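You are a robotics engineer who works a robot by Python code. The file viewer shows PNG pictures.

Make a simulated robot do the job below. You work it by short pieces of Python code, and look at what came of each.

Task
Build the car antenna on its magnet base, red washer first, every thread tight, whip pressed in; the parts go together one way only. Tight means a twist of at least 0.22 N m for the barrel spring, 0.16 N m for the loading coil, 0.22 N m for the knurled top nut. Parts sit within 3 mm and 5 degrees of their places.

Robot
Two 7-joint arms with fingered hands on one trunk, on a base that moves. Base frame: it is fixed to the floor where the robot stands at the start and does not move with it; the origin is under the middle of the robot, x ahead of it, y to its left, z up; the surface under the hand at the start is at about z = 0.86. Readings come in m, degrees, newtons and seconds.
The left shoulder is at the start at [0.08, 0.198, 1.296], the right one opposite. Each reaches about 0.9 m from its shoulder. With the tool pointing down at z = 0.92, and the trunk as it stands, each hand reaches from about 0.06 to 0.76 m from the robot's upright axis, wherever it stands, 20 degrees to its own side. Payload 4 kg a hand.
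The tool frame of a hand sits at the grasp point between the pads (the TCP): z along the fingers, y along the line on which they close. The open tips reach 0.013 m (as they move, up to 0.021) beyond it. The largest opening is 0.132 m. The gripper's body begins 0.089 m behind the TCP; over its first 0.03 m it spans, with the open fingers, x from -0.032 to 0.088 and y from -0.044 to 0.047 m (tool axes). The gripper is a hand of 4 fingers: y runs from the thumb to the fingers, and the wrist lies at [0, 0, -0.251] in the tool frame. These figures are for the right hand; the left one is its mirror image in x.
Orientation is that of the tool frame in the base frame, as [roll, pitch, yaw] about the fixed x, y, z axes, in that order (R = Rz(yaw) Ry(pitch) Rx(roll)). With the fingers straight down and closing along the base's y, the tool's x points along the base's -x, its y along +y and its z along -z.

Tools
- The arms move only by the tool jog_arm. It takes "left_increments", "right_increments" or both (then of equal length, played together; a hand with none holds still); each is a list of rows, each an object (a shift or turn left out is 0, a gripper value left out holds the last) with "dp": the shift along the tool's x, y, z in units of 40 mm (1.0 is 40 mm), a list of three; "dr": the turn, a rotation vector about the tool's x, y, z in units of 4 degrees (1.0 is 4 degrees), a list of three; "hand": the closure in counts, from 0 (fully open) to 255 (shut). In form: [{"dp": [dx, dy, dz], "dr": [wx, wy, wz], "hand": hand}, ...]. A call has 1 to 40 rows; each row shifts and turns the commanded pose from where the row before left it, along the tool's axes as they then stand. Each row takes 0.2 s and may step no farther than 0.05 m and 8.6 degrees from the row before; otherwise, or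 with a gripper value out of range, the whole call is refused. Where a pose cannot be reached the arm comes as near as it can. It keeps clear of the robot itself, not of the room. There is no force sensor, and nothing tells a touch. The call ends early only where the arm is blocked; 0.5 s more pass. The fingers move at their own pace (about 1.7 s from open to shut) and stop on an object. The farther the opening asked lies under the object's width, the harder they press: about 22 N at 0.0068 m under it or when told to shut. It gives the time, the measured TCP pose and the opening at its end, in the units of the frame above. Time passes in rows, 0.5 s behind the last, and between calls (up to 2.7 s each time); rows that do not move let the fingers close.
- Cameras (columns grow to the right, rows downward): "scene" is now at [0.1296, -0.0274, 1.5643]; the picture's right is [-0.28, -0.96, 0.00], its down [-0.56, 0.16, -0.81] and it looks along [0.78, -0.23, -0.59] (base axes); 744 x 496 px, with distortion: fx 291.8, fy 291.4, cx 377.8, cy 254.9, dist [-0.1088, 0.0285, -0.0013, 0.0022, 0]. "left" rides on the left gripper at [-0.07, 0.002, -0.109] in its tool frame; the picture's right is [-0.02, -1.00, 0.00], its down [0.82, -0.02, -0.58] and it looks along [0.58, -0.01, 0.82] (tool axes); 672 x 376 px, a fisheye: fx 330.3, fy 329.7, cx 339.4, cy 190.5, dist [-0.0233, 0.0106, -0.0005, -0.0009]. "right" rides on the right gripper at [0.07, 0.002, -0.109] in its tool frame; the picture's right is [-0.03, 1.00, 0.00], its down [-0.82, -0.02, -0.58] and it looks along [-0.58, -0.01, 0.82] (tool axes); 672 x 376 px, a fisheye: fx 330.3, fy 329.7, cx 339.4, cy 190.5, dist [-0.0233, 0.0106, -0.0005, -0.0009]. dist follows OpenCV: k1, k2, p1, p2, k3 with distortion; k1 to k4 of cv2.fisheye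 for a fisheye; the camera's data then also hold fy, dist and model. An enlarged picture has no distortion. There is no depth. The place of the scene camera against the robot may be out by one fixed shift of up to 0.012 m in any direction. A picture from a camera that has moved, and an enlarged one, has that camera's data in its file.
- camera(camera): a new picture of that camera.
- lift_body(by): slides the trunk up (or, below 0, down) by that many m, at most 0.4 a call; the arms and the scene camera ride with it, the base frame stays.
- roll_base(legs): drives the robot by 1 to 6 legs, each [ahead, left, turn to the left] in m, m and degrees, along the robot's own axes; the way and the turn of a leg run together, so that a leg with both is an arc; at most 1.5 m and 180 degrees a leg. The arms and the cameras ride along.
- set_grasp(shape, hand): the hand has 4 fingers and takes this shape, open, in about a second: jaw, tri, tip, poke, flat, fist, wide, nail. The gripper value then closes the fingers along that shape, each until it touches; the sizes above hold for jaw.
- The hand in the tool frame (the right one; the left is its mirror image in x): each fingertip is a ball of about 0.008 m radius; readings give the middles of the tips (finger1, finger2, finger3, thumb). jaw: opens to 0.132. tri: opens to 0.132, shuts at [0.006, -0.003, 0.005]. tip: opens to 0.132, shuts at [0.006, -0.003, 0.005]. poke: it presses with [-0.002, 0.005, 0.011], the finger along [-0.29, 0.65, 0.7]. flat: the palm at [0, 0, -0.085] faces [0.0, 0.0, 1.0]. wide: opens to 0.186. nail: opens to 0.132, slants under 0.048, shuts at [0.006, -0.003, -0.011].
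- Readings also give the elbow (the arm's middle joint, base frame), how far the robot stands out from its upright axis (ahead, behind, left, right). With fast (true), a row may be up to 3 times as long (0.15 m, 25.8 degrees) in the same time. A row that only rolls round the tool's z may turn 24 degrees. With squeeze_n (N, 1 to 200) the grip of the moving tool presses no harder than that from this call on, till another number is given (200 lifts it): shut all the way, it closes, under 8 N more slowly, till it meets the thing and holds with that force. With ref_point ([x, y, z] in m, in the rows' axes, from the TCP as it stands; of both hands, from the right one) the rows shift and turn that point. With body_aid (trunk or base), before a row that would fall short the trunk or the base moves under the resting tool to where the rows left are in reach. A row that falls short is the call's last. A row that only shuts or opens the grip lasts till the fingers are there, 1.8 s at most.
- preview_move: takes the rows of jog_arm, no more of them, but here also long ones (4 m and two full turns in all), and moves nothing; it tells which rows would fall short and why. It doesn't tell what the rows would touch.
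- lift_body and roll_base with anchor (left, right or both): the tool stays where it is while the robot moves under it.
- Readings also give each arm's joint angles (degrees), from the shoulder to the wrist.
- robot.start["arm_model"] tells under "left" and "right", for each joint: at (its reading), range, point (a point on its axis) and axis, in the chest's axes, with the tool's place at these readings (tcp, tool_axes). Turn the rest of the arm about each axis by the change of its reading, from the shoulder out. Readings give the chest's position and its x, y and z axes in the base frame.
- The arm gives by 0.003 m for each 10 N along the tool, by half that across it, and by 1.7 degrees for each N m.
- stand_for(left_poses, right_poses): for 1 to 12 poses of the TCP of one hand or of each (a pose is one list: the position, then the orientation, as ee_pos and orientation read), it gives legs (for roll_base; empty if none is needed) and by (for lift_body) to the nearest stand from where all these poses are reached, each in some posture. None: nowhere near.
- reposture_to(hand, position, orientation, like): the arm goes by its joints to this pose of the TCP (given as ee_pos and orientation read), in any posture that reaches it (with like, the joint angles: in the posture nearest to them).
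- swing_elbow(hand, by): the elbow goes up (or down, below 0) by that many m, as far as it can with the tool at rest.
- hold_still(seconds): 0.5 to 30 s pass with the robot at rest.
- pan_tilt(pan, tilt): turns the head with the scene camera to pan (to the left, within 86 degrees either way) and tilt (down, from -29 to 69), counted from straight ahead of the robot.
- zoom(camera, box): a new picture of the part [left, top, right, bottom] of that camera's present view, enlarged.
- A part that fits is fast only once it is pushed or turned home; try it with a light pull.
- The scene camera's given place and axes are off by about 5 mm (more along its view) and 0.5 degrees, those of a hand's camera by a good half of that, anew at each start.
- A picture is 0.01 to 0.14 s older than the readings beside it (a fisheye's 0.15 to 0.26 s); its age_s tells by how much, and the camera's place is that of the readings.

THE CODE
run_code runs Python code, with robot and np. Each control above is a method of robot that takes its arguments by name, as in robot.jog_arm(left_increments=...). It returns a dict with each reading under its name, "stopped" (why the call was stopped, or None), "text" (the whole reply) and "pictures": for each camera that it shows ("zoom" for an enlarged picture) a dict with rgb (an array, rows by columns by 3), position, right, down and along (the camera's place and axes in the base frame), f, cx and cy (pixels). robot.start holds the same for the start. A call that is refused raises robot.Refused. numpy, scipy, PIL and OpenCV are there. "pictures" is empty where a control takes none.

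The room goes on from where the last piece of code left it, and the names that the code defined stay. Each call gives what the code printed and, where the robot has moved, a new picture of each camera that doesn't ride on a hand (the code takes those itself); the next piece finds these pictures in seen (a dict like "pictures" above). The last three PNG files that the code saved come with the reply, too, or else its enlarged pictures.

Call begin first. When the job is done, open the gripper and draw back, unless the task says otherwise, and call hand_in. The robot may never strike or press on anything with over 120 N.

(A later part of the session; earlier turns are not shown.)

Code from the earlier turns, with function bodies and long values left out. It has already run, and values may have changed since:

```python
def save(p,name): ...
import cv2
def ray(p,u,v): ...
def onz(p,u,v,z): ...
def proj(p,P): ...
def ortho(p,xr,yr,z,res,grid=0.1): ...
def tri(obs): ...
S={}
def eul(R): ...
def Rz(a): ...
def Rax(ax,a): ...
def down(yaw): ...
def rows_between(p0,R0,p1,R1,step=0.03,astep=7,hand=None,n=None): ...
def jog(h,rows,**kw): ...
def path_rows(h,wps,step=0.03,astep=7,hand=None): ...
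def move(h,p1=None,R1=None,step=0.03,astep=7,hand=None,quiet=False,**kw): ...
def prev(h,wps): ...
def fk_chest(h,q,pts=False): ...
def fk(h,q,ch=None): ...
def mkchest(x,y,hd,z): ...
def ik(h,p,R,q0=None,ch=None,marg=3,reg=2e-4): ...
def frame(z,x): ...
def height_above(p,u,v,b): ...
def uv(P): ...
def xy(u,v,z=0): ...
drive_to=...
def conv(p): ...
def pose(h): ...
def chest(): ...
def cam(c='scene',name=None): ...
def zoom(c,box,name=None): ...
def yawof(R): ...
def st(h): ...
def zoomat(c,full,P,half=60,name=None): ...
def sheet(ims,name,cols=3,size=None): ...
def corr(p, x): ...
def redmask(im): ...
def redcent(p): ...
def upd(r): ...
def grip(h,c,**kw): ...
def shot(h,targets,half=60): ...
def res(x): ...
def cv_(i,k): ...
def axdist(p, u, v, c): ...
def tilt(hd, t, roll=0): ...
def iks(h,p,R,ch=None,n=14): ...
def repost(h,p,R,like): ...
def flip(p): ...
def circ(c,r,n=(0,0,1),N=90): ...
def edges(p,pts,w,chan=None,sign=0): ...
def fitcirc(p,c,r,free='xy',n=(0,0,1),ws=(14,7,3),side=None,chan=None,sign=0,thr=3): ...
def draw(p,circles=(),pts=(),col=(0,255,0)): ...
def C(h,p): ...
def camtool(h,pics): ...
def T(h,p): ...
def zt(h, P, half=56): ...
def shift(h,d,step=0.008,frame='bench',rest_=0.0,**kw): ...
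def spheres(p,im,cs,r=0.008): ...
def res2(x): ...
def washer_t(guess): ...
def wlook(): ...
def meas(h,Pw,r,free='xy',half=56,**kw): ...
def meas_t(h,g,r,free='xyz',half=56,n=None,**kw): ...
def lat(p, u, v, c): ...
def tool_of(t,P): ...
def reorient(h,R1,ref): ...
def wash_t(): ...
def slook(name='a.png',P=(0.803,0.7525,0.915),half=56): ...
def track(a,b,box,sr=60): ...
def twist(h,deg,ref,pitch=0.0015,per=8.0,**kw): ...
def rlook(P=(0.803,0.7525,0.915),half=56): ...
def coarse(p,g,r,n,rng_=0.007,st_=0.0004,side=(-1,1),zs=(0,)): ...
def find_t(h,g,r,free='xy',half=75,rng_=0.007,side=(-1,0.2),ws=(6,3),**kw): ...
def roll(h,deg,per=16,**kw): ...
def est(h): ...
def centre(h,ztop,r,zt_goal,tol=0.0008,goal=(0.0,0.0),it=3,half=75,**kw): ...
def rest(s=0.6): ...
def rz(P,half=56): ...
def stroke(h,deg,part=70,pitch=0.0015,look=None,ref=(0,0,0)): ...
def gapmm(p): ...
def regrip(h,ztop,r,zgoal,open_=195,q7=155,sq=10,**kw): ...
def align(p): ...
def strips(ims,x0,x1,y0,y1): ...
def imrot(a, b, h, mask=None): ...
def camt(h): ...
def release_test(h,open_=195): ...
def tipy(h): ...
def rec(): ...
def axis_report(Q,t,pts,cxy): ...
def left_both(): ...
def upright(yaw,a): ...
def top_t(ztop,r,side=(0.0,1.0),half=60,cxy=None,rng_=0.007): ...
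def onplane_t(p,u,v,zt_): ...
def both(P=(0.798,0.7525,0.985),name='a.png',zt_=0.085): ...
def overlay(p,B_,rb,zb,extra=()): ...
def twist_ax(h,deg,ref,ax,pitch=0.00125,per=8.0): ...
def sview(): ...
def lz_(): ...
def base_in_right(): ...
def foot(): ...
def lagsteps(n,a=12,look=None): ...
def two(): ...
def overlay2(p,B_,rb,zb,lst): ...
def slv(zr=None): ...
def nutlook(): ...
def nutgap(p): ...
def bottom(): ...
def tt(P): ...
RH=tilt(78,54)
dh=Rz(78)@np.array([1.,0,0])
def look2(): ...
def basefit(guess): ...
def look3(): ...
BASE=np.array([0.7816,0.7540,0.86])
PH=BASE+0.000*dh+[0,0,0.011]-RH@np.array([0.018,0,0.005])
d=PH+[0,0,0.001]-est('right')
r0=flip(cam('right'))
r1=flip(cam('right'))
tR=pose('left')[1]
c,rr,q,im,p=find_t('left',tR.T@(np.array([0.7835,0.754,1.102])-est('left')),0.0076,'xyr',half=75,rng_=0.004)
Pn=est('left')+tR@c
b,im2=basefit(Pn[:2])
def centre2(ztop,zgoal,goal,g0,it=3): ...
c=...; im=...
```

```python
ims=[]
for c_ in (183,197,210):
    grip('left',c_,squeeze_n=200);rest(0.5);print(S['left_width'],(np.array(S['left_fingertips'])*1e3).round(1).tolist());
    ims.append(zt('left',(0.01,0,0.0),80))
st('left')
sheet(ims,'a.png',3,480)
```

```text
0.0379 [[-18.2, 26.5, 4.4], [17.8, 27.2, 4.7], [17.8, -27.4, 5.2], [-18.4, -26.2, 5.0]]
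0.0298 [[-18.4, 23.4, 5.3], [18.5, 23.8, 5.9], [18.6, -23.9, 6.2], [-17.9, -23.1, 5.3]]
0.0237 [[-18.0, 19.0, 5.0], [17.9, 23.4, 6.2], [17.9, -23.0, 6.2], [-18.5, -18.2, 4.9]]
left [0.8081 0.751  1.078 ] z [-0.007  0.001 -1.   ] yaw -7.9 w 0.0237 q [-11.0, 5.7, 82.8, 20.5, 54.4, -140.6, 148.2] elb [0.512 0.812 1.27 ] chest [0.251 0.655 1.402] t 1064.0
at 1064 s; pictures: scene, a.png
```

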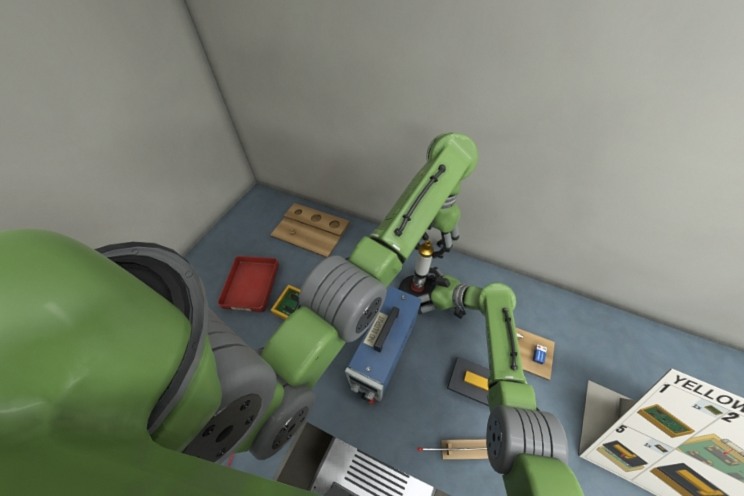

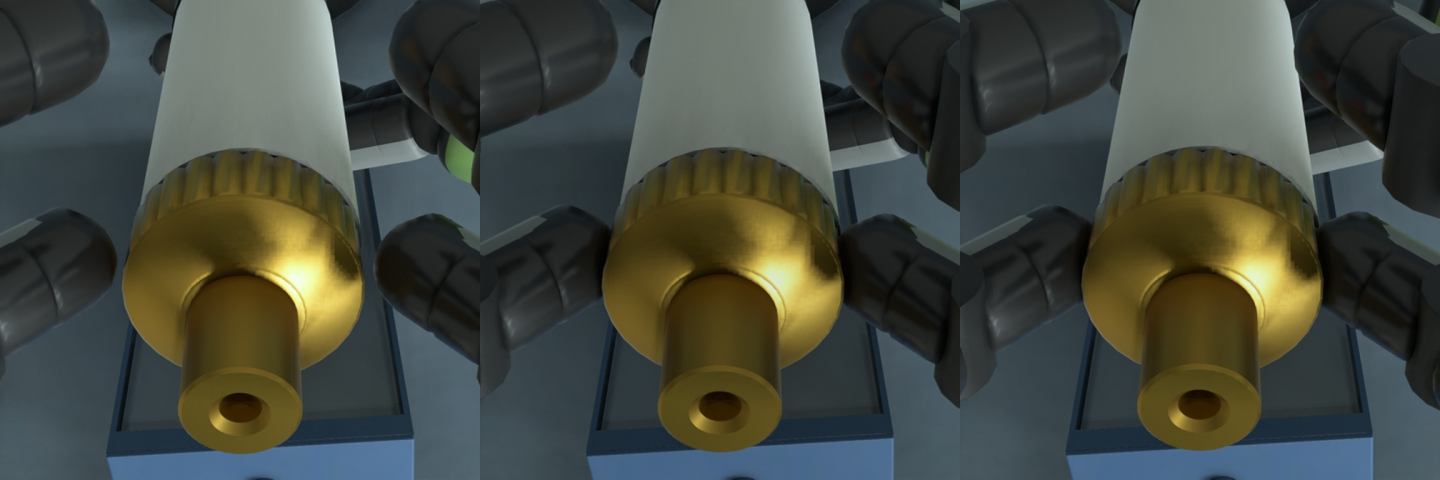

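```python
def kl():
    a=zt('left',(0.004,0,0.006),56)
    b=rz((BASE[0]+0.006,BASE[1],0.905),56)
    return np.vstack([cv2.resize(a['rgb'],(360,360),interpolation=cv2.INTER_AREA),cv2.resize(np.ascontiguousarray(b['rgb']),(360,360),interpolation=cv2.INTER_AREA)])
ims=[kl()];y0=yawof(pose('left')[1])
for k in range(3):
    twist_ax('left',4,(0.018,0,0),(0,0,1),pitch=0,per=2);rest(0.6)
    print(4*(k+1),'lag %.2f'%(yawof(pose('left')[1])-y0+4*(k+1)),tipy('left'),S['left_joint angles'],tipy('right'))
    ims.append(kl())
sheet(ims,'a.png',4)
```

```text
4 lag -0.00 [ 19.   23.  -21.8 -18.2] [-11.2, 5.8, 82.4, 20.8, 54.8, -141.1, 144.9] [ 54.3  43.5 -43.6 -60.1]
8 lag 0.40 [ 19.   21.8 -21.8 -18.2] [-11.3, 5.8, 81.9, 21.6, 54.7, -141.3, 141.6] [ 54.7  48.2 -47.9 -60.1]
12 lag 0.40 [ 19.   21.8 -22.  -18.2] [-11.4, 5.5, 81.7, 22.2, 55.3, -141.9, 138.1] [ 56.7  50.8 -50.7 -60.1]
at 1068 s; pictures: scene, a.png
```

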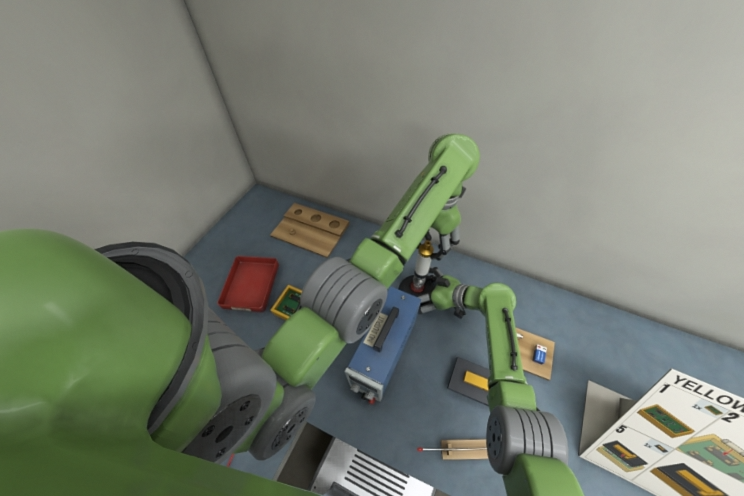

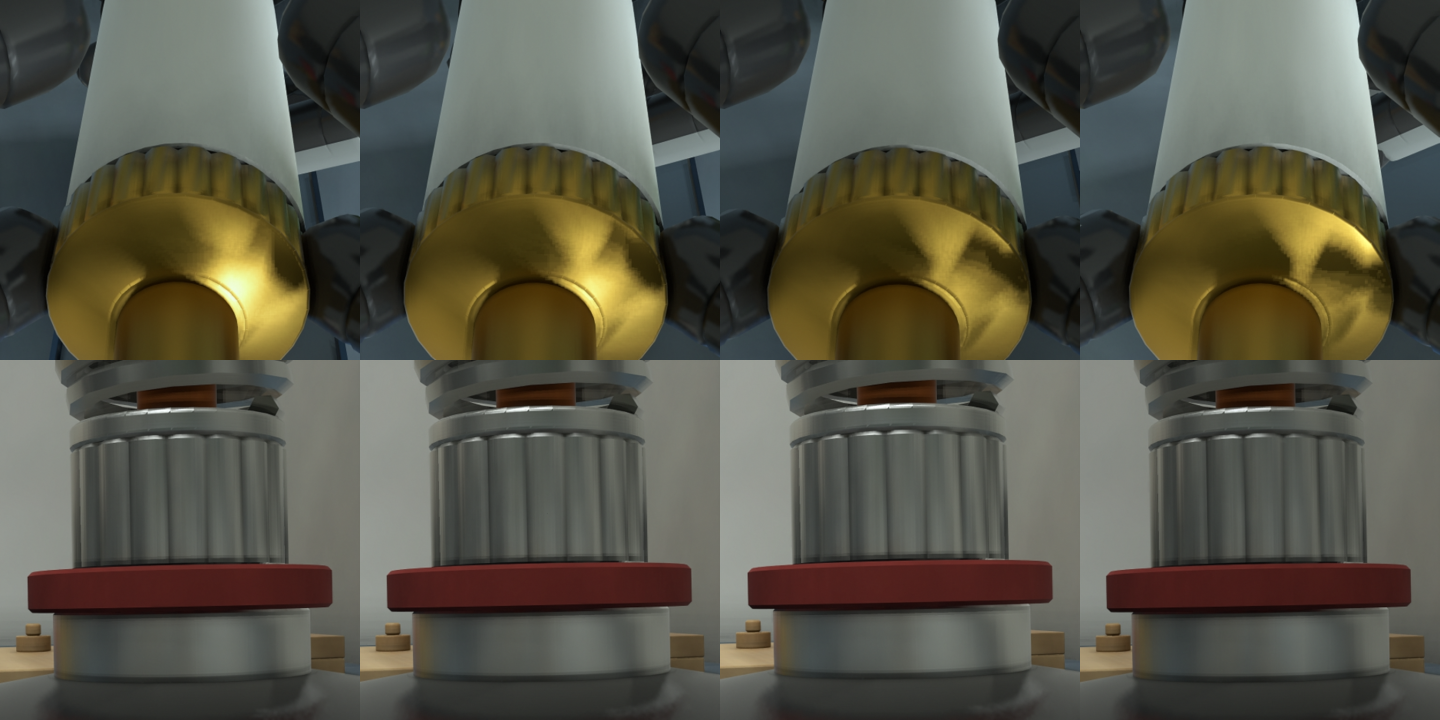

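```python
grip('left',232);rest(0.6);print(tipy('left'),S['left_width'])
ims=[kl()]
for k in range(3,5):
    twist_ax('left',4,(0.018,0,0),(0,0,1),pitch=0,per=2);rest(0.6)
    print(4*(k+1),'lag %.2f'%(yawof(pose('left')[1])-y0+4*(k+1)),tipy('left'),S['left_joint angles'],tipy('right'))
    ims.append(kl())
a,b=release_test('left',165)
print('lag after %.2f'%(yawof(pose('left')[1])-y0+20))
ims.append(kl())
sheet(ims,'a.png',4)
```

```text
[  3.   22.  -23.   -7.4] 0.0181
16 lag 0.60 [  3.   21.6 -23.   -7.4] [-11.5, 5.5, 81.4, 22.8, 55.5, -142.3, 134.8] [ 55.5  42.9 -42.4 -60.1]
20 lag 0.30 [  3.   21.8 -23.   -7.4] [-11.7, 5.6, 80.8, 23.4, 55.8, -142.7, 130.9] [ 55.6  52.  -51.9 -59.7]
reading turn [-0.11  0.    0.6 ] dq [ 0.   0.   0.   0.1  0.1 -0.1 -0.4] image (array([-0.025,  0.092,  0.617]), array([-1.07, -1.25,  0.07]), 68, np.float64(0.265))
lag after -0.30
at 1082 s; pictures: scene, a.png
```

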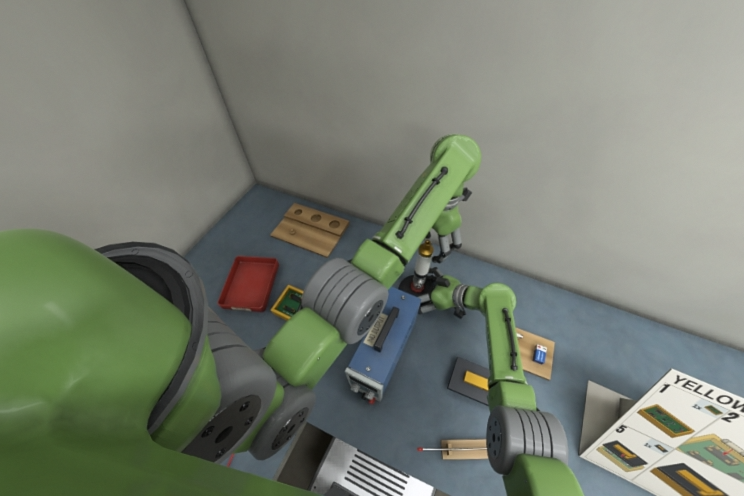

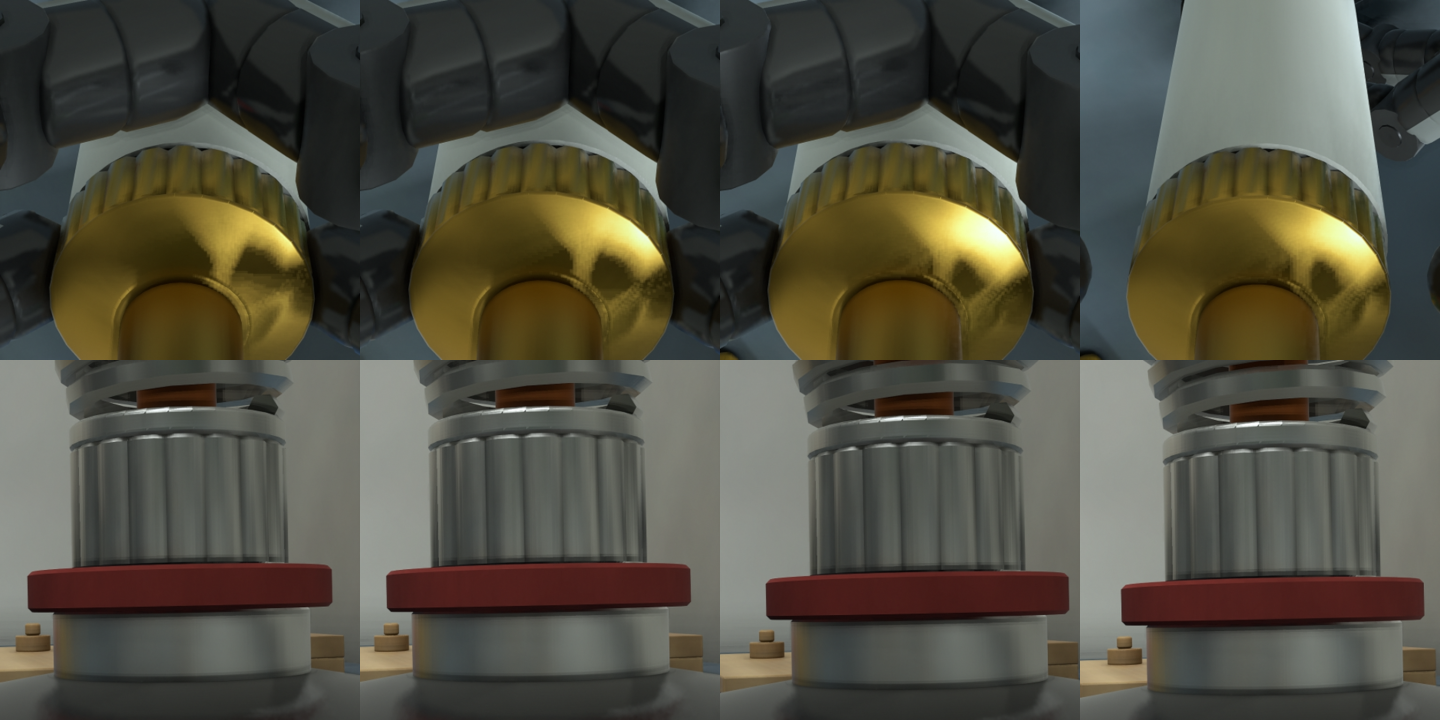

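```python
grip('left',140)
shift('left',[0,0,0.055],step=0.008,rest_=0.5);st('left')
grip('right',15);rest(0.6)
zz=est('left')[2]-1.102;tR=pose('left')[1]
c,rr,q,im,p=find_t('left',tR.T@(np.array([0.788,0.754,1.102])-est('left')),0.0076,'xyr',half=75,rng_=0.007)
Pn=est('left')+tR@c;print(c,rr,q,Pn)
b,im2=basefit(Pn[:2])
st('right')
sheet([im,im2],'a.png',2,600);sheet([flip(cam('right'))],'b.png',2)
```

```text
left [0.8049 0.745  1.1329] z [-0.009  0.005 -1.   ] yaw -28.2 w 0.0592 q [-11.7, 10.5, 89.0, 13.4, 61.2, -149.5, 135.7] elb [0.514 0.809 1.3  ] chest [0.251 0.654 1.402] t 1085.3
[ 0.0185316  -0.00018407  0.03042428] 0.0074595858003878674 (51, 51) [0.7881282  0.75426891 1.10200015]
base [0.7875 0.7548 0.862 ] (21, 36)
right [0.7856 0.76   0.8892] z [ 0.174  0.791 -0.586] yaw 77.8 w 0.1239 q [-15.1, -0.5, 42.4, 36.7, 75.7, -73.1, -153.8] elb [0.457 0.494 1.136] chest [0.251 0.654 1.402] t 1087.5
at 1088 s; pictures: scene, a.png, b.png
```

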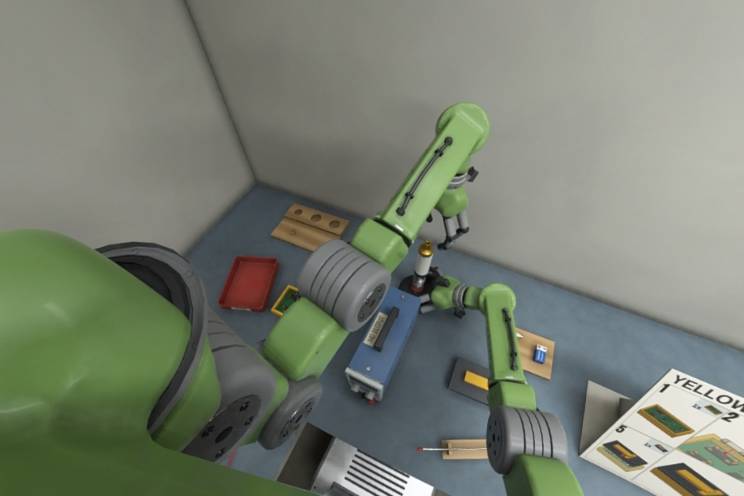

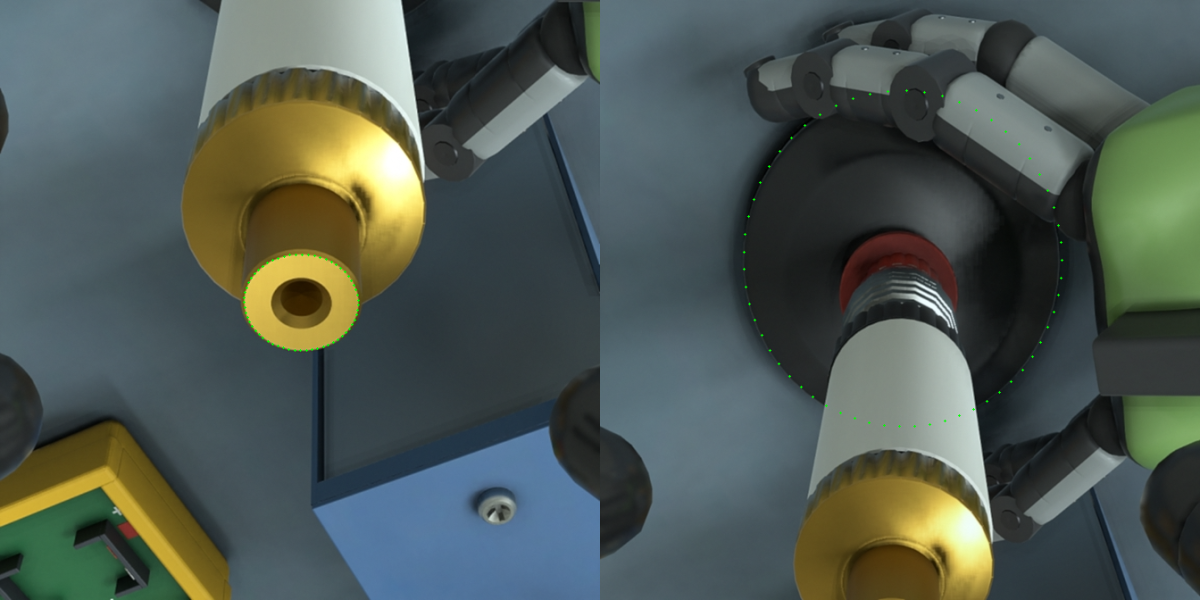

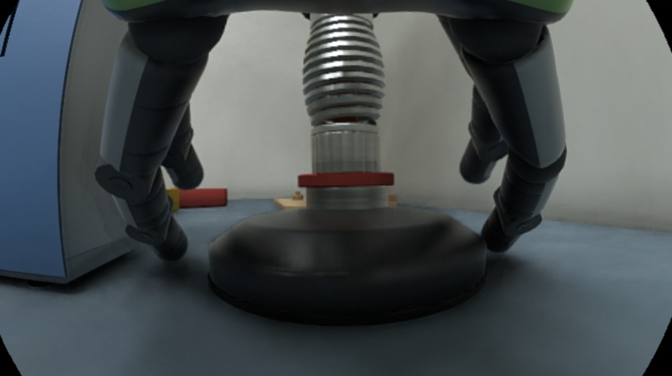

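```python
BASE=np.array([0.7879,0.7544,0.86])
grip('right',0);shift('right',[0.002,0,0.012],step=0.004)
dh2=Rz(76)@np.array([1.,0,0])
jog('right',path_rows('right',[(BASE-0.06*dh2+[0,0,0.06],RH),(BASE-0.095*dh2+[0,0,0.112],tilt(77,52))],0.015,5));rest(0.7);st('right')
zA=rz((BASE[0],BASE[1],0.975),70)
jog('right',path_rows('right',[(BASE-0.095*dh2+[0,0,0.205],tilt(76,50))],0.02,5));rest(0.7);st('right')
zB=rz((BASE[0],BASE[1],1.078),56);zC=rz((BASE[0],BASE[1],0.99),56)
sheet([zA,zC,zB],'a.png',3,480);sheet([flip(cam('right'))],'b.png',1,600)
```

```text
right [0.7642 0.6639 0.9713] z [ 0.172  0.77  -0.614] yaw 77.3 w 0.1316 q [-3.0, -18.1, 61.3, 50.3, 80.0, -96.6, -138.8] elb [0.412 0.46  1.143] chest [0.25  0.655 1.404] t 1092.5
right [0.7655 0.6601 1.0637] z [ 0.186  0.745 -0.64 ] yaw 76.0 w 0.1316 q [-3.6, -22.3, 74.0, 55.3, 81.7, -107.4, -122.3] elb [0.415 0.459 1.171] chest [0.25  0.655 1.404] t 1094.5
at 1095 s; pictures: scene, a.png, b.png
```

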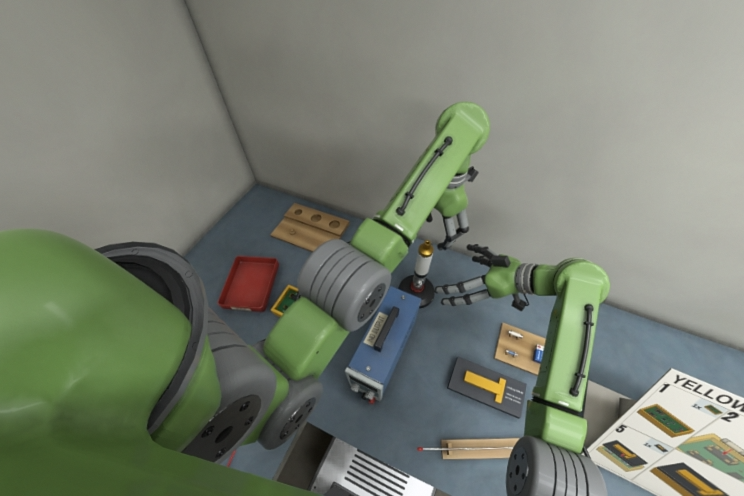

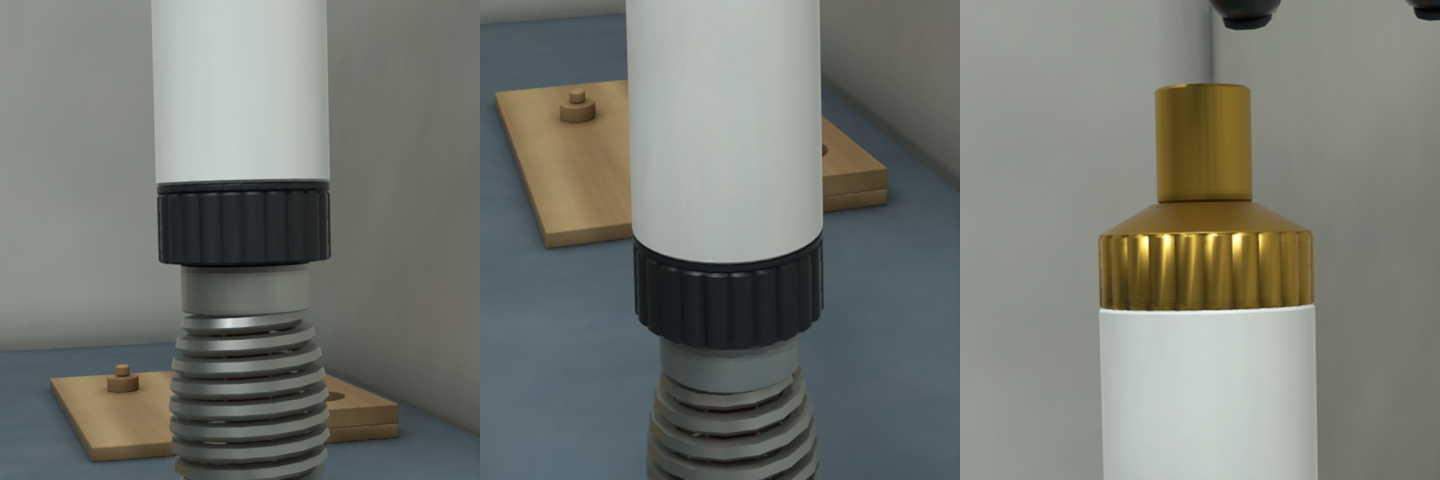

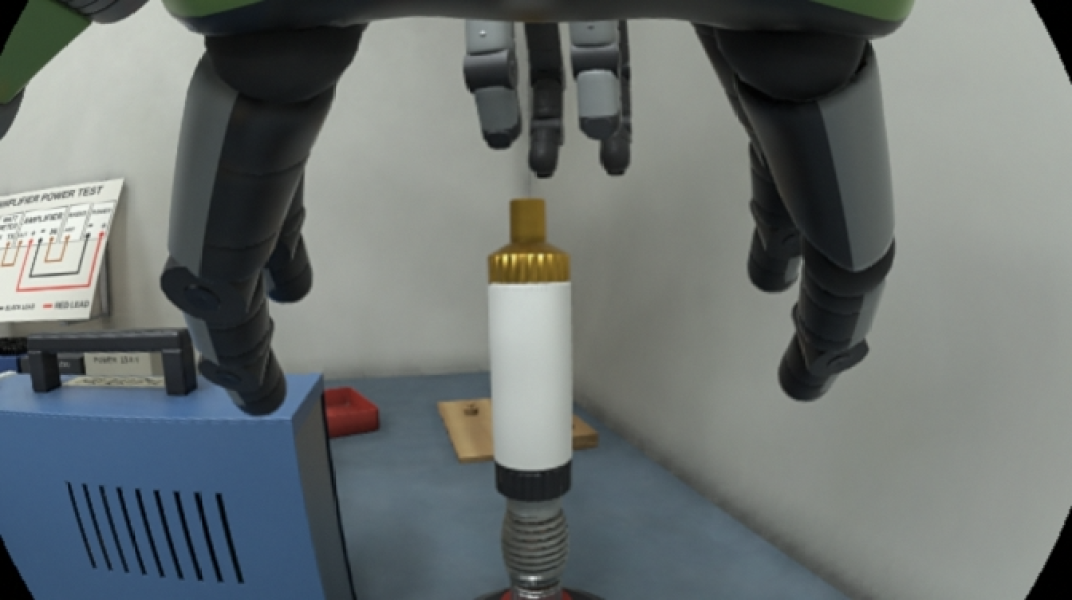

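```python
Pp=np.array([0.50,0.367,0.888])
for (u0,v0,zc) in [(0.0,0.55,1.35),(0.05,0.60,1.35),(0.05,0.656,1.35),(0.1,0.656,1.35),(0.0,0.656,1.30),(0.1,0.5,1.4)]:
    ch=(np.array([u0,v0,zc]),np.eye(3))
    print((u0,v0,zc))
    for yw in (113,-67):
        print('   yaw',yw,[q.tolist() for q in iks('right',Pp,down(yw),ch,10)])
Pi=np.array([0.788,0.750,1.14])
for (u0,v0,zc) in [(0.25,0.655,1.40),(0.3,0.655,1.40),(0.25,0.60,1.40)]:
    ch=(np.array([u0,v0,zc]),np.eye(3))
    print((u0,v0,zc))
    for hd in (78,55,30):
      for rl in (0,180):
        print('   hd',hd,rl,[q.tolist() for q in iks('right',Pi,tilt(hd,90,rl),ch,10)])
```

```text
(0.0, 0.55, 1.35)
   yaw 113 [[-2.0, -18.0, 81.0, 31.0, 141.0, 117.0, -60.0], [-2.0, -11.0, 59.0, 56.0, 48.0, -131.0, -153.0]]
   yaw -67 [[-2.0, -10.0, 57.0, 58.0, 49.0, -132.0, 28.0], [-2.0, -6.0, 47.0, 66.0, 128.0, 137.0, 107.0]]
(0.05, 0.6, 1.35)
   yaw 113 [[5.0, -12.0, 40.0, 84.0, 60.0, -148.0, -149.0], [5.0, -27.0, 72.0, 58.0, 134.0, 129.0, -75.0]]
   yaw -67 [[5.0, -34.0, 92.0, 36.0, 38.0, -116.0, 10.0], [5.0, -31.0, 83.0, 47.0, 138.0, 122.0, 110.0], [5.0, -8.0, 34.0, 89.0, 117.0, 151.0, 89.0]]
(0.05, 0.656, 1.35)
   yaw 113 [[14.0, -15.0, 51.0, 73.0, 54.0, -140.0, -162.0], [14.0, -19.0, 59.0, 67.0, 129.0, 136.0, -88.0]]
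   yaw -67 [[14.0, -31.0, 91.0, 34.0, 38.0, -115.0, 1.0], [14.0, -29.0, 82.0, 44.0, 138.0, 121.0, 102.0]]
(0.1, 0.656, 1.35)
   yaw 113 [[16.0, -35.0, 70.0, 69.0, 131.0, 132.0, -87.0], [16.0, -33.0, 67.0, 72.0, 50.0, -134.0, -169.0]]
   yaw -67 [[16.0, -42.0, 84.0, 57.0, 43.0, -123.0, 4.0]]
(0.0, 0.656, 1.3)
   yaw 113 [[12.0, -16.0, 92.0, 22.0, 138.0, 121.0, -77.0]]
   yaw -67 [[12.0, -16.0, 92.0, 22.0, 42.0, -121.0, 6.0], [12.0, 2.0, 40.0, 75.0, 108.0, 161.0, 73.0]]
(0.1, 0.5, 1.4)
   yaw 113 [[-11.0, -46.0, 92.0, 40.0, 33.0, -105.0, -159.0], [-11.0, -29.0, 55.0, 75.0, 136.0, 126.0, -56.0]]
   yaw -67 [[-11.0, -46.0, 92.0, 40.0, 33.0, -105.0, 21.0], [-11.0, -6.0, 9.0, 107.0, 124.0, 143.0, 112.0]]
(0.25, 0.655, 1.4)
   hd 78 0 [[-7.0, -20.0, 80.0, 27.0, -114.0, 85.0, -27.0], [-7.0, -8.0, 44.0, 65.0, 111.0, -85.0, -144.0]]
   hd 78 180 [[-7.0, -17.0, 68.0, 41.0, 114.0, -85.0, 27.0], [-7.0, -19.0, 92.0, 7.0, -111.0, 85.0, 145.0]]
   hd 55 0 [[-15.0, -38.0, 73.0, 60.0, -108.0, 46.0, -4.0], [-15.0, -35.0, 65.0, 67.0, 93.0, -47.0, -156.0]]
   hd 55 180 [[-15.0, -45.0, 88.0, 45.0, 104.0, -46.0, 10.0], [-15.0, -46.0, 92.0, 41.0, -98.0, 46.0, 163.0], [-15.0, -20.0, 37.0, 89.0, -121.0, 49.0, -169.0]]
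   hd 30 0 [[-35.0, -48.0, 77.0, 64.0, -52.0, -7.0, -35.0], [-35.0, -33.0, 49.0, 87.0, 156.0, 16.0, 106.0], [-35.0, -54.0, 88.0, 54.0, -105.0, -5.0, 17.0], [-35.0, -34.0, 51.0, 85.0, -17.0, -15.0, -66.0]]
   hd 30 180 [[-35.0, -49.0, 80.0, 62.0, 114.0, 6.0, -27.0], [-35.0, -28.0, 40.0, 93.0, -12.0, -18.0, 111.0], [-35.0, -55.0, 92.0, 50.0, -121.0, -6.0, -146.0], [-35.0, -41.0, 63.0, 76.0, 148.0, 11.0, -64.0]]
(0.3, 0.655, 1.4)
   hd 78 0 [[-7.0, -25.0, 60.0, 64.0, -117.0, 84.0, -15.0]]
   hd 78 180 [[-7.0, -32.0, 77.0, 47.0, 113.0, -84.0, 26.0], [-7.0, -36.0, 90.0, 32.0, -113.0, 84.0, 152.0]]
   hd 55 0 [[-18.0, -43.0, 61.0, 80.0, -113.0, 44.0, 3.0], [-18.0, -22.0, 23.0, 107.0, 79.0, -47.0, -138.0]]
   hd 55 180 [[-18.0, -59.0, 92.0, 54.0, -97.0, 43.0, 164.0], [-18.0, -59.0, 92.0, 54.0, 105.0, -43.0, 6.0], [-18.0, -33.0, 43.0, 94.0, 84.0, -46.0, 35.0], [-18.0, -32.0, 41.0, 95.0, -121.0, 46.0, -168.0]]
   hd 30 0 [[-41.0, -63.0, 87.0, 65.0, -95.0, -13.0, 12.0], [-41.0, -53.0, 69.0, 79.0, -60.0, -14.0, -23.0], [-41.0, -31.0, 31.0, 106.0, -28.0, -23.0, -52.0]]
   hd 30 180 [[-41.0, -63.0, 87.0, 65.0, -95.0, -13.0, -168.0], [-41.0, -35.0, 39.0, 101.0, -32.0, -21.0, 131.0], [-41.0, -50.0, 65.0, 82.0, 118.0, 15.0, -36.0], [-41.0, -59.0, 80.0, 70.0, 92.0, 13.0, -9.0]]
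(0.25, 0.6, 1.4)
   hd 78 0 [[-14.0, -16.0, 77.0, 27.0, -110.0, 75.0, -24.0], [-14.0, -9.0, 52.0, 55.0, 108.0, -76.0, -150.0]]
   hd 78 180 [[-14.0, -16.0, 89.0, 8.0, -107.0, 76.0, 149.0], [-14.0, -11.0, 56.0, 50.0, 108.0, -76.0, 28.0]]
   hd 55 0 [[-24.0, -38.0, 82.0, 46.0, -100.0, 36.0, -8.0], [-24.0, -12.0, 27.0, 92.0, 74.0, -41.0, -138.0]]
   hd 55 180 [[-24.0, -25.0, 53.0, 73.0, -117.0, 38.0, -169.0], [-24.0, -40.0, 90.0, 38.0, 104.0, -36.0, 4.0], [-24.0, -25.0, 54.0, 72.0, 82.0, -38.0, 30.0], [-24.0, -41.0, 92.0, 35.0, -93.0, 36.0, 163.0]]
   hd 30 0 [[-42.0, -15.0, 27.0, 95.0, -30.0, -25.0, -50.0], [-42.0, -46.0, 92.0, 40.0, 72.0, 15.0, -169.0], [-42.0, -46.0, 92.0, 40.0, -100.0, -15.0, 18.0], [-42.0, -37.0, 72.0, 61.0, -63.0, -16.0, -19.0], [-42.0, -36.0, 69.0, 64.0, 112.0, 16.0, 149.0]]
   hd 30 180 [[-42.0, -44.0, 88.0, 44.0, -93.0, -15.0, -169.0], [-42.0, -37.0, 71.0, 62.0, -62.0, -16.0, 160.0], [-42.0, -45.0, 89.0, 44.0, 78.0, 15.0, 5.0], [-42.0, -26.0, 48.0, 80.0, 130.0, 21.0, -51.0]]
at 1095 s; pictures: none, as the robot has not moved
```

```python
grip('left',200)
jog('left',path_rows('left',[((0.775,0.755,1.17),None),((0.71,0.77,1.18),None)],0.015,5));st('left')
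wps=[((0.745,0.585,1.10),tilt(76,40)),((0.70,0.52,1.10),down(76)),((0.69,0.50,1.10),down(5)),((0.69,0.48,1.10),down(-67))]
r=prev('right',wps)
if 'every row is in reach' in r['text']:
    jog('right',path_rows('right',wps,0.02,7));rest(0.6)
st('right');st('left')
```

```text
left [0.7809 0.7513 1.1617] z [-0.008  0.004 -1.   ] yaw -28.2 w 0.0286 q [-11.5, 5.7, 96.8, 15.0, 73.2, -162.9, 147.4] elb [0.499 0.814 1.305] chest [0.25  0.655 1.403] t 1097.2
right hand would fall short: row 6, 7, 8, 9, 10, 11, 12, 13, 14, 15, 16, 17, 18, 19, 20, 21, 22 (row 6: joint 3, 6 at its end (1 is at the shoulder); short by 0.01 m and 5.0 degrees; no clear posture reaches the last pose from here; it does with the base -0.071 m ahead and 0.071 to the left; it does with the tool turned by [8.0, -13.0, 0.0] degrees about the base axes; with body_aid the robot looks for a place from which the rows are in reach)
right fingertips at the last pose, as now bent (base frame): [[0.917, -0.043, 1.096], [0.907, -0.078, 1.096], [0.764, -0.04, 1.096], [0.774, -0.004, 1.096]]
right [0.7658 0.66   1.0634] z [ 0.186  0.745 -0.64 ] yaw 76.0 w 0.1316 q [-3.6, -22.5, 74.6, 54.6, 81.5, -107.2, -122.6] elb [0.414 0.461 1.174] chest [0.25  0.655 1.403] t 1097.2
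left [0.7809 0.7513 1.1617] z [-0.008  0.004 -1.   ] yaw -28.2 w 0.0286 q [-11.5, 5.7, 96.8, 15.0, 73.2, -162.9, 147.4] elb [0.499 0.814 1.305] chest [0.25  0.655 1.403] t 1097.2
at 1097 s; pictures: scene
```

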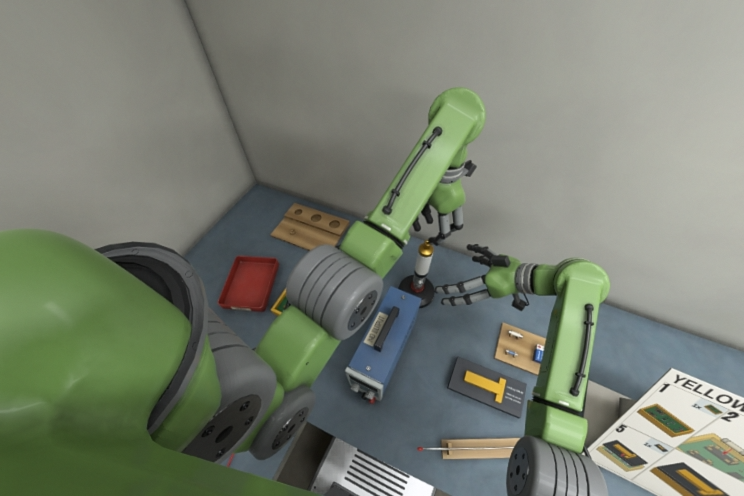

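```python
move('right',(0.755,0.60,1.10),tilt(76,50),step=0.015)
drive_to(0.03,0.61,None);rest(0.6)
st('left');st('right');print(S['stands out'])
```

```text
right [0.756  0.601  1.1012] z [ 0.188  0.74  -0.645] yaw 75.8 w 0.1316 q [5.1, -25.8, 82.2, 54.8, 91.0, -120.6, -117.5] elb [0.407 0.444 1.191] chest [0.25  0.655 1.403] t 1098.7
robot 0.3993 0.4626 -38.6 [0.032 0.61 ]
left [0.5637 0.7068 1.1625] z [-0.006  0.003 -1.   ] yaw -28.2 w 0.0286 q [-11.5, 5.7, 97.0, 14.8, 73.2, -163.0, 147.5] elb [0.284 0.77  1.307] chest [0.033 0.609 1.401] t 1101.6
right [0.5385 0.5577 1.1017] z [ 0.188  0.74  -0.645] yaw 75.8 w 0.1316 q [5.1, -25.9, 82.2, 54.9, 91.0, -120.6, -117.5] elb [0.195 0.404 1.186] chest [0.033 0.609 1.401] t 1101.6
[0.622, 0.275, 0.277, 0.287]
at 1102 s; pictures: scene
```

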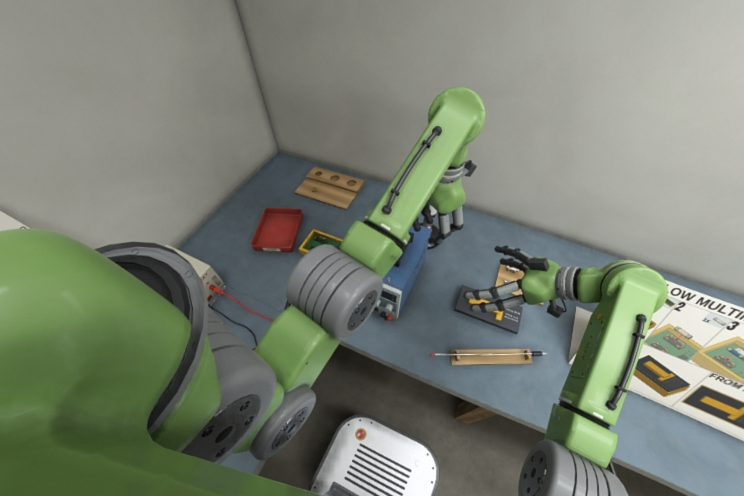

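```python
wl=[((0.555,0.72,1.18),tilt(0,15,-28)),((0.54,0.73,1.19),tilt(0,25,0)@Rz(100)),((0.52,0.73,1.19),tilt(0,30,180))]
print(np.round(pose('left')[1],2),np.round(tilt(0,15,28),2))
wl=[((0.555,0.72,1.18),tilt(0,15,28)),((0.54,0.73,1.19),tilt(0,25,100)),((0.52,0.73,1.19),tilt(0,30,180))]
r=prev('left',wl)
wps=[((0.52,0.48,1.08),tilt(76,30)),((0.50,0.45,1.03),down(76)),((0.49,0.43,1.02),down(5)),((0.485,0.40,1.00),down(-67))]
r2=prev('right',wps)
```

```text
[[-0.88  0.47 -0.01]
 [ 0.47  0.88  0.  ]
 [ 0.01 -0.   -1.  ]] [[-0.85  0.45  0.26]
 [ 0.47  0.88  0.  ]
 [-0.23  0.12 -0.97]]
left hand would fall short: row 1, 2, 3, 4, 5, 6, 7, 8, 9, 10, 11, 12, 13, 14, 15, 16, 17, 18, 19 (row 1: joint 3, 6 at its end (1 is at the shoulder); short by 0.012 m and 8.0 degrees; another posture of the arm reaches the last pose; with body_aid the robot looks for a place from which the rows are in reach)
left fingertips at the last pose, as now bent (base frame): [[0.836, 0.249, 1.177], [0.861, 0.23, 1.195], [0.888, 0.265, 1.195], [0.863, 0.284, 1.177]]
every row is in reach
right fingertips at the last pose, as now bent (base frame): [[0.705, 0.016, 0.994], [0.696, -0.018, 0.994], [0.553, 0.019, 0.994], [0.562, 0.055, 0.994]]
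at 1102 s; pictures: scene
```

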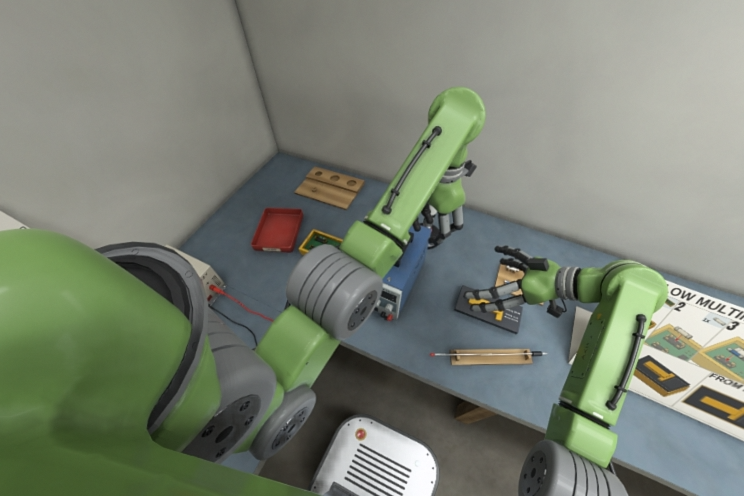

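```python
jog('right',path_rows('right',wps,0.02,7));rest(0.8)
st('right');st('left')
grip('right',170);rest(0.6)
W1=shot('right',{'pin':(0.51,0.345,0.882,60),'mid':(0.47,0.43,0.882,80)})
sheet([W1['full']],'a.png',1,700);sheet([W1['pin'],W1['mid']],'b.png',2)
```

```text
right [0.4877 0.3991 0.9988] z [-0.003  0.003 -1.   ] yaw -66.5 w 0.1316 q [0.9, -30.5, 87.8, 50.3, 52.3, -137.6, 27.0] elb [0.185 0.41  1.194] chest [0.033 0.61  1.399] t 1109.2
left [0.5641 0.7067 1.1622] z [-0.008  0.006 -1.   ] yaw -28.2 w 0.0286 q [-11.5, 6.2, 96.8, 15.0, 75.1, -165.1, 149.5] elb [0.281 0.768 1.304] chest [0.033 0.61  1.399] t 1109.2
at 1113 s; pictures: scene, a.png, b.png
```

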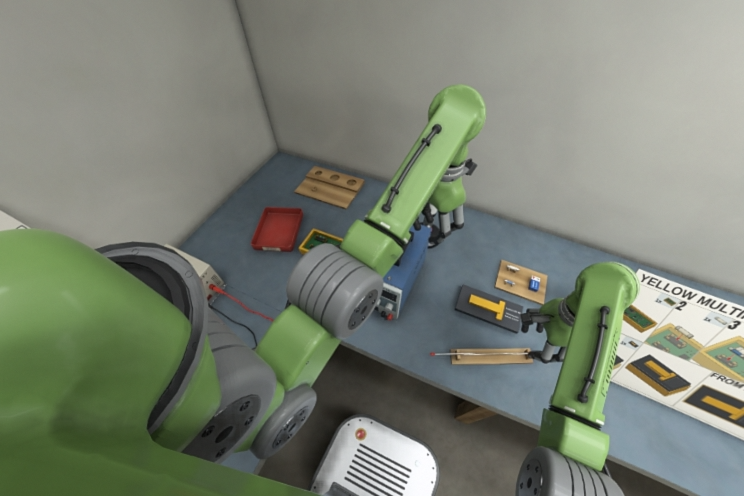

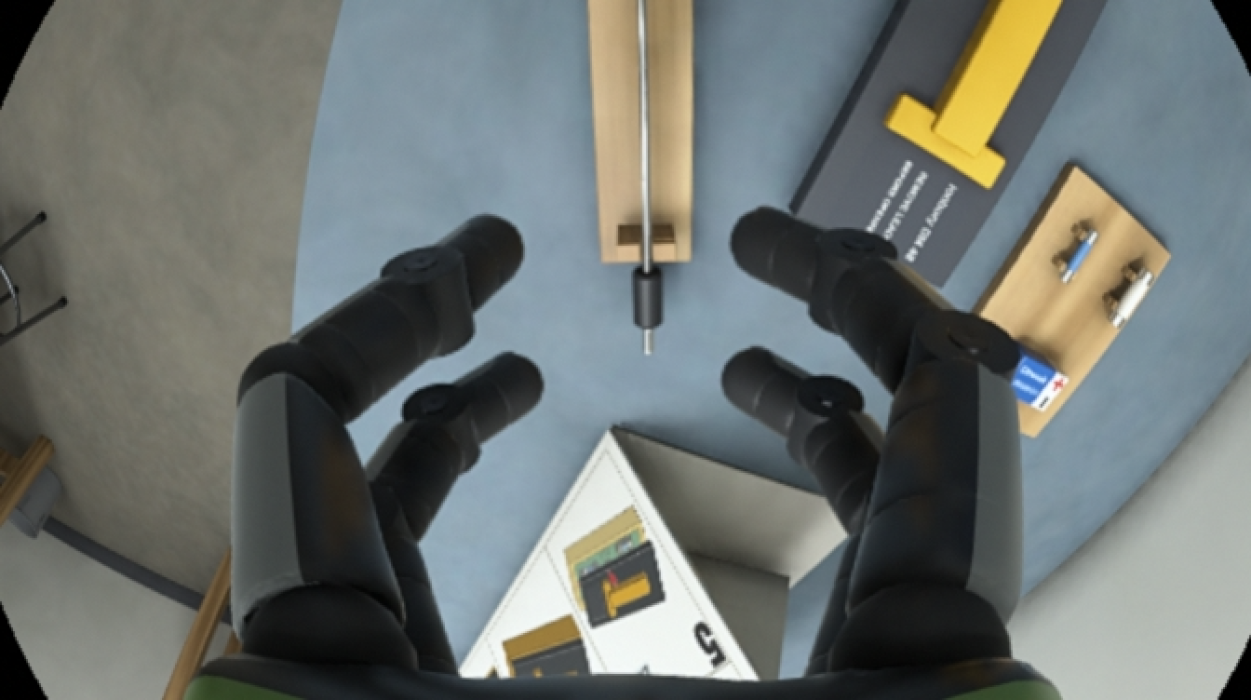

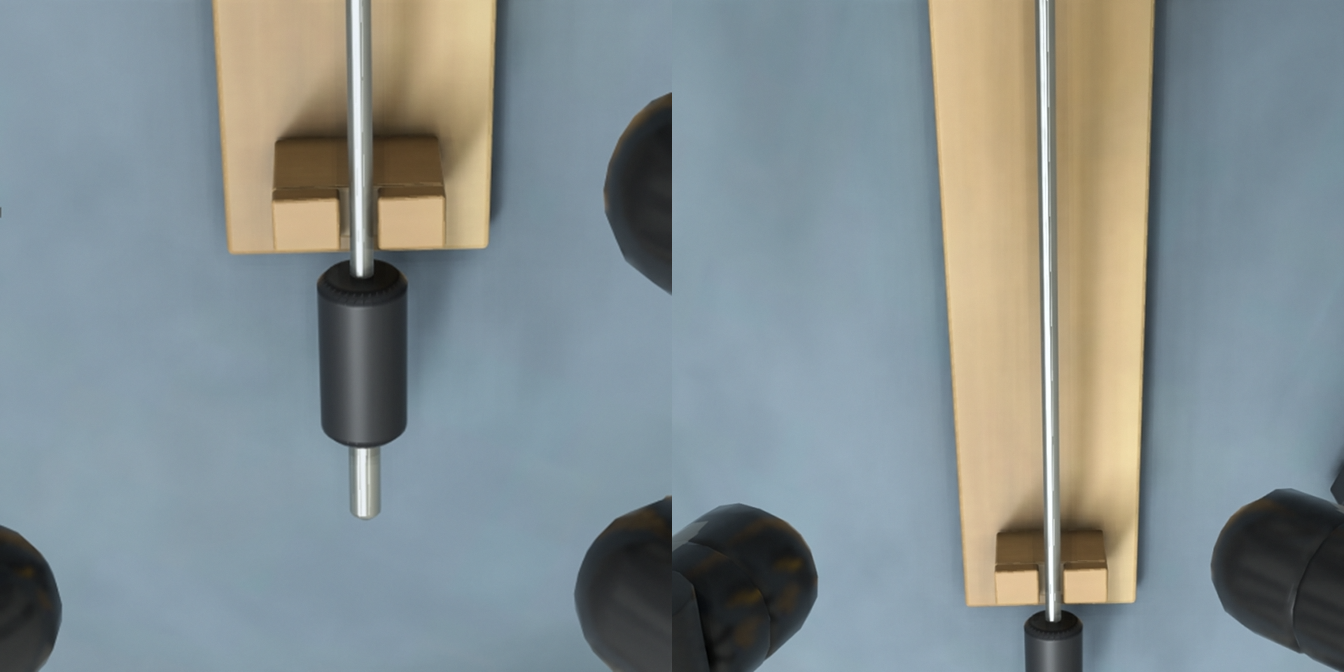

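```python
f=W1['full'];k=376/700
print('sign corner',onz(f,612*k,428*k,0.86),'sign edge',onz(f,760*k,670*k,0.95))
move('right',(0.425,0.345,0.975),down(-67),step=0.015);rest(0.5)
W2=shot('right',{'pin':(0.508,0.345,0.882,60)})
move('right',(0.475,0.43,0.955),down(-67),step=0.015);rest(0.5)
W3=shot('right',{'pin':(0.508,0.345,0.882,60)})
sheet([W2['full'],W3['full']],'a.png',2);sheet([W2['pin'],W3['pin']],'b.png',2)
```

```text
sign corner [0.53272005 0.25074576 0.86      ] sign edge [0.65848585 0.17282161 0.95      ]
STOPPED: stopped in row 6 (right hand): the arm was blocked (arm near the robot's body); the commanded pose is now the measured one
right [0.4454 0.3673 0.9855] z [-0.    -0.004 -1.   ] yaw -67.0 w 0.0428 q [6.3, -39.0, 83.1, 64.5, 52.9, -138.9, 22.9] elb [0.147 0.406 1.177] chest [0.033 0.609 1.4  ] t 1114.7
right [0.4741 0.4306 0.9544] z [ 0.    -0.006 -1.   ] yaw -67.0 w 0.0428 q [-4.3, -30.9, 77.3, 57.8, 47.4, -131.1, 28.0] elb [0.167 0.414 1.166] chest [0.034 0.609 1.4  ] t 1117.6
at 1119 s; pictures: scene, a.png, b.png
```

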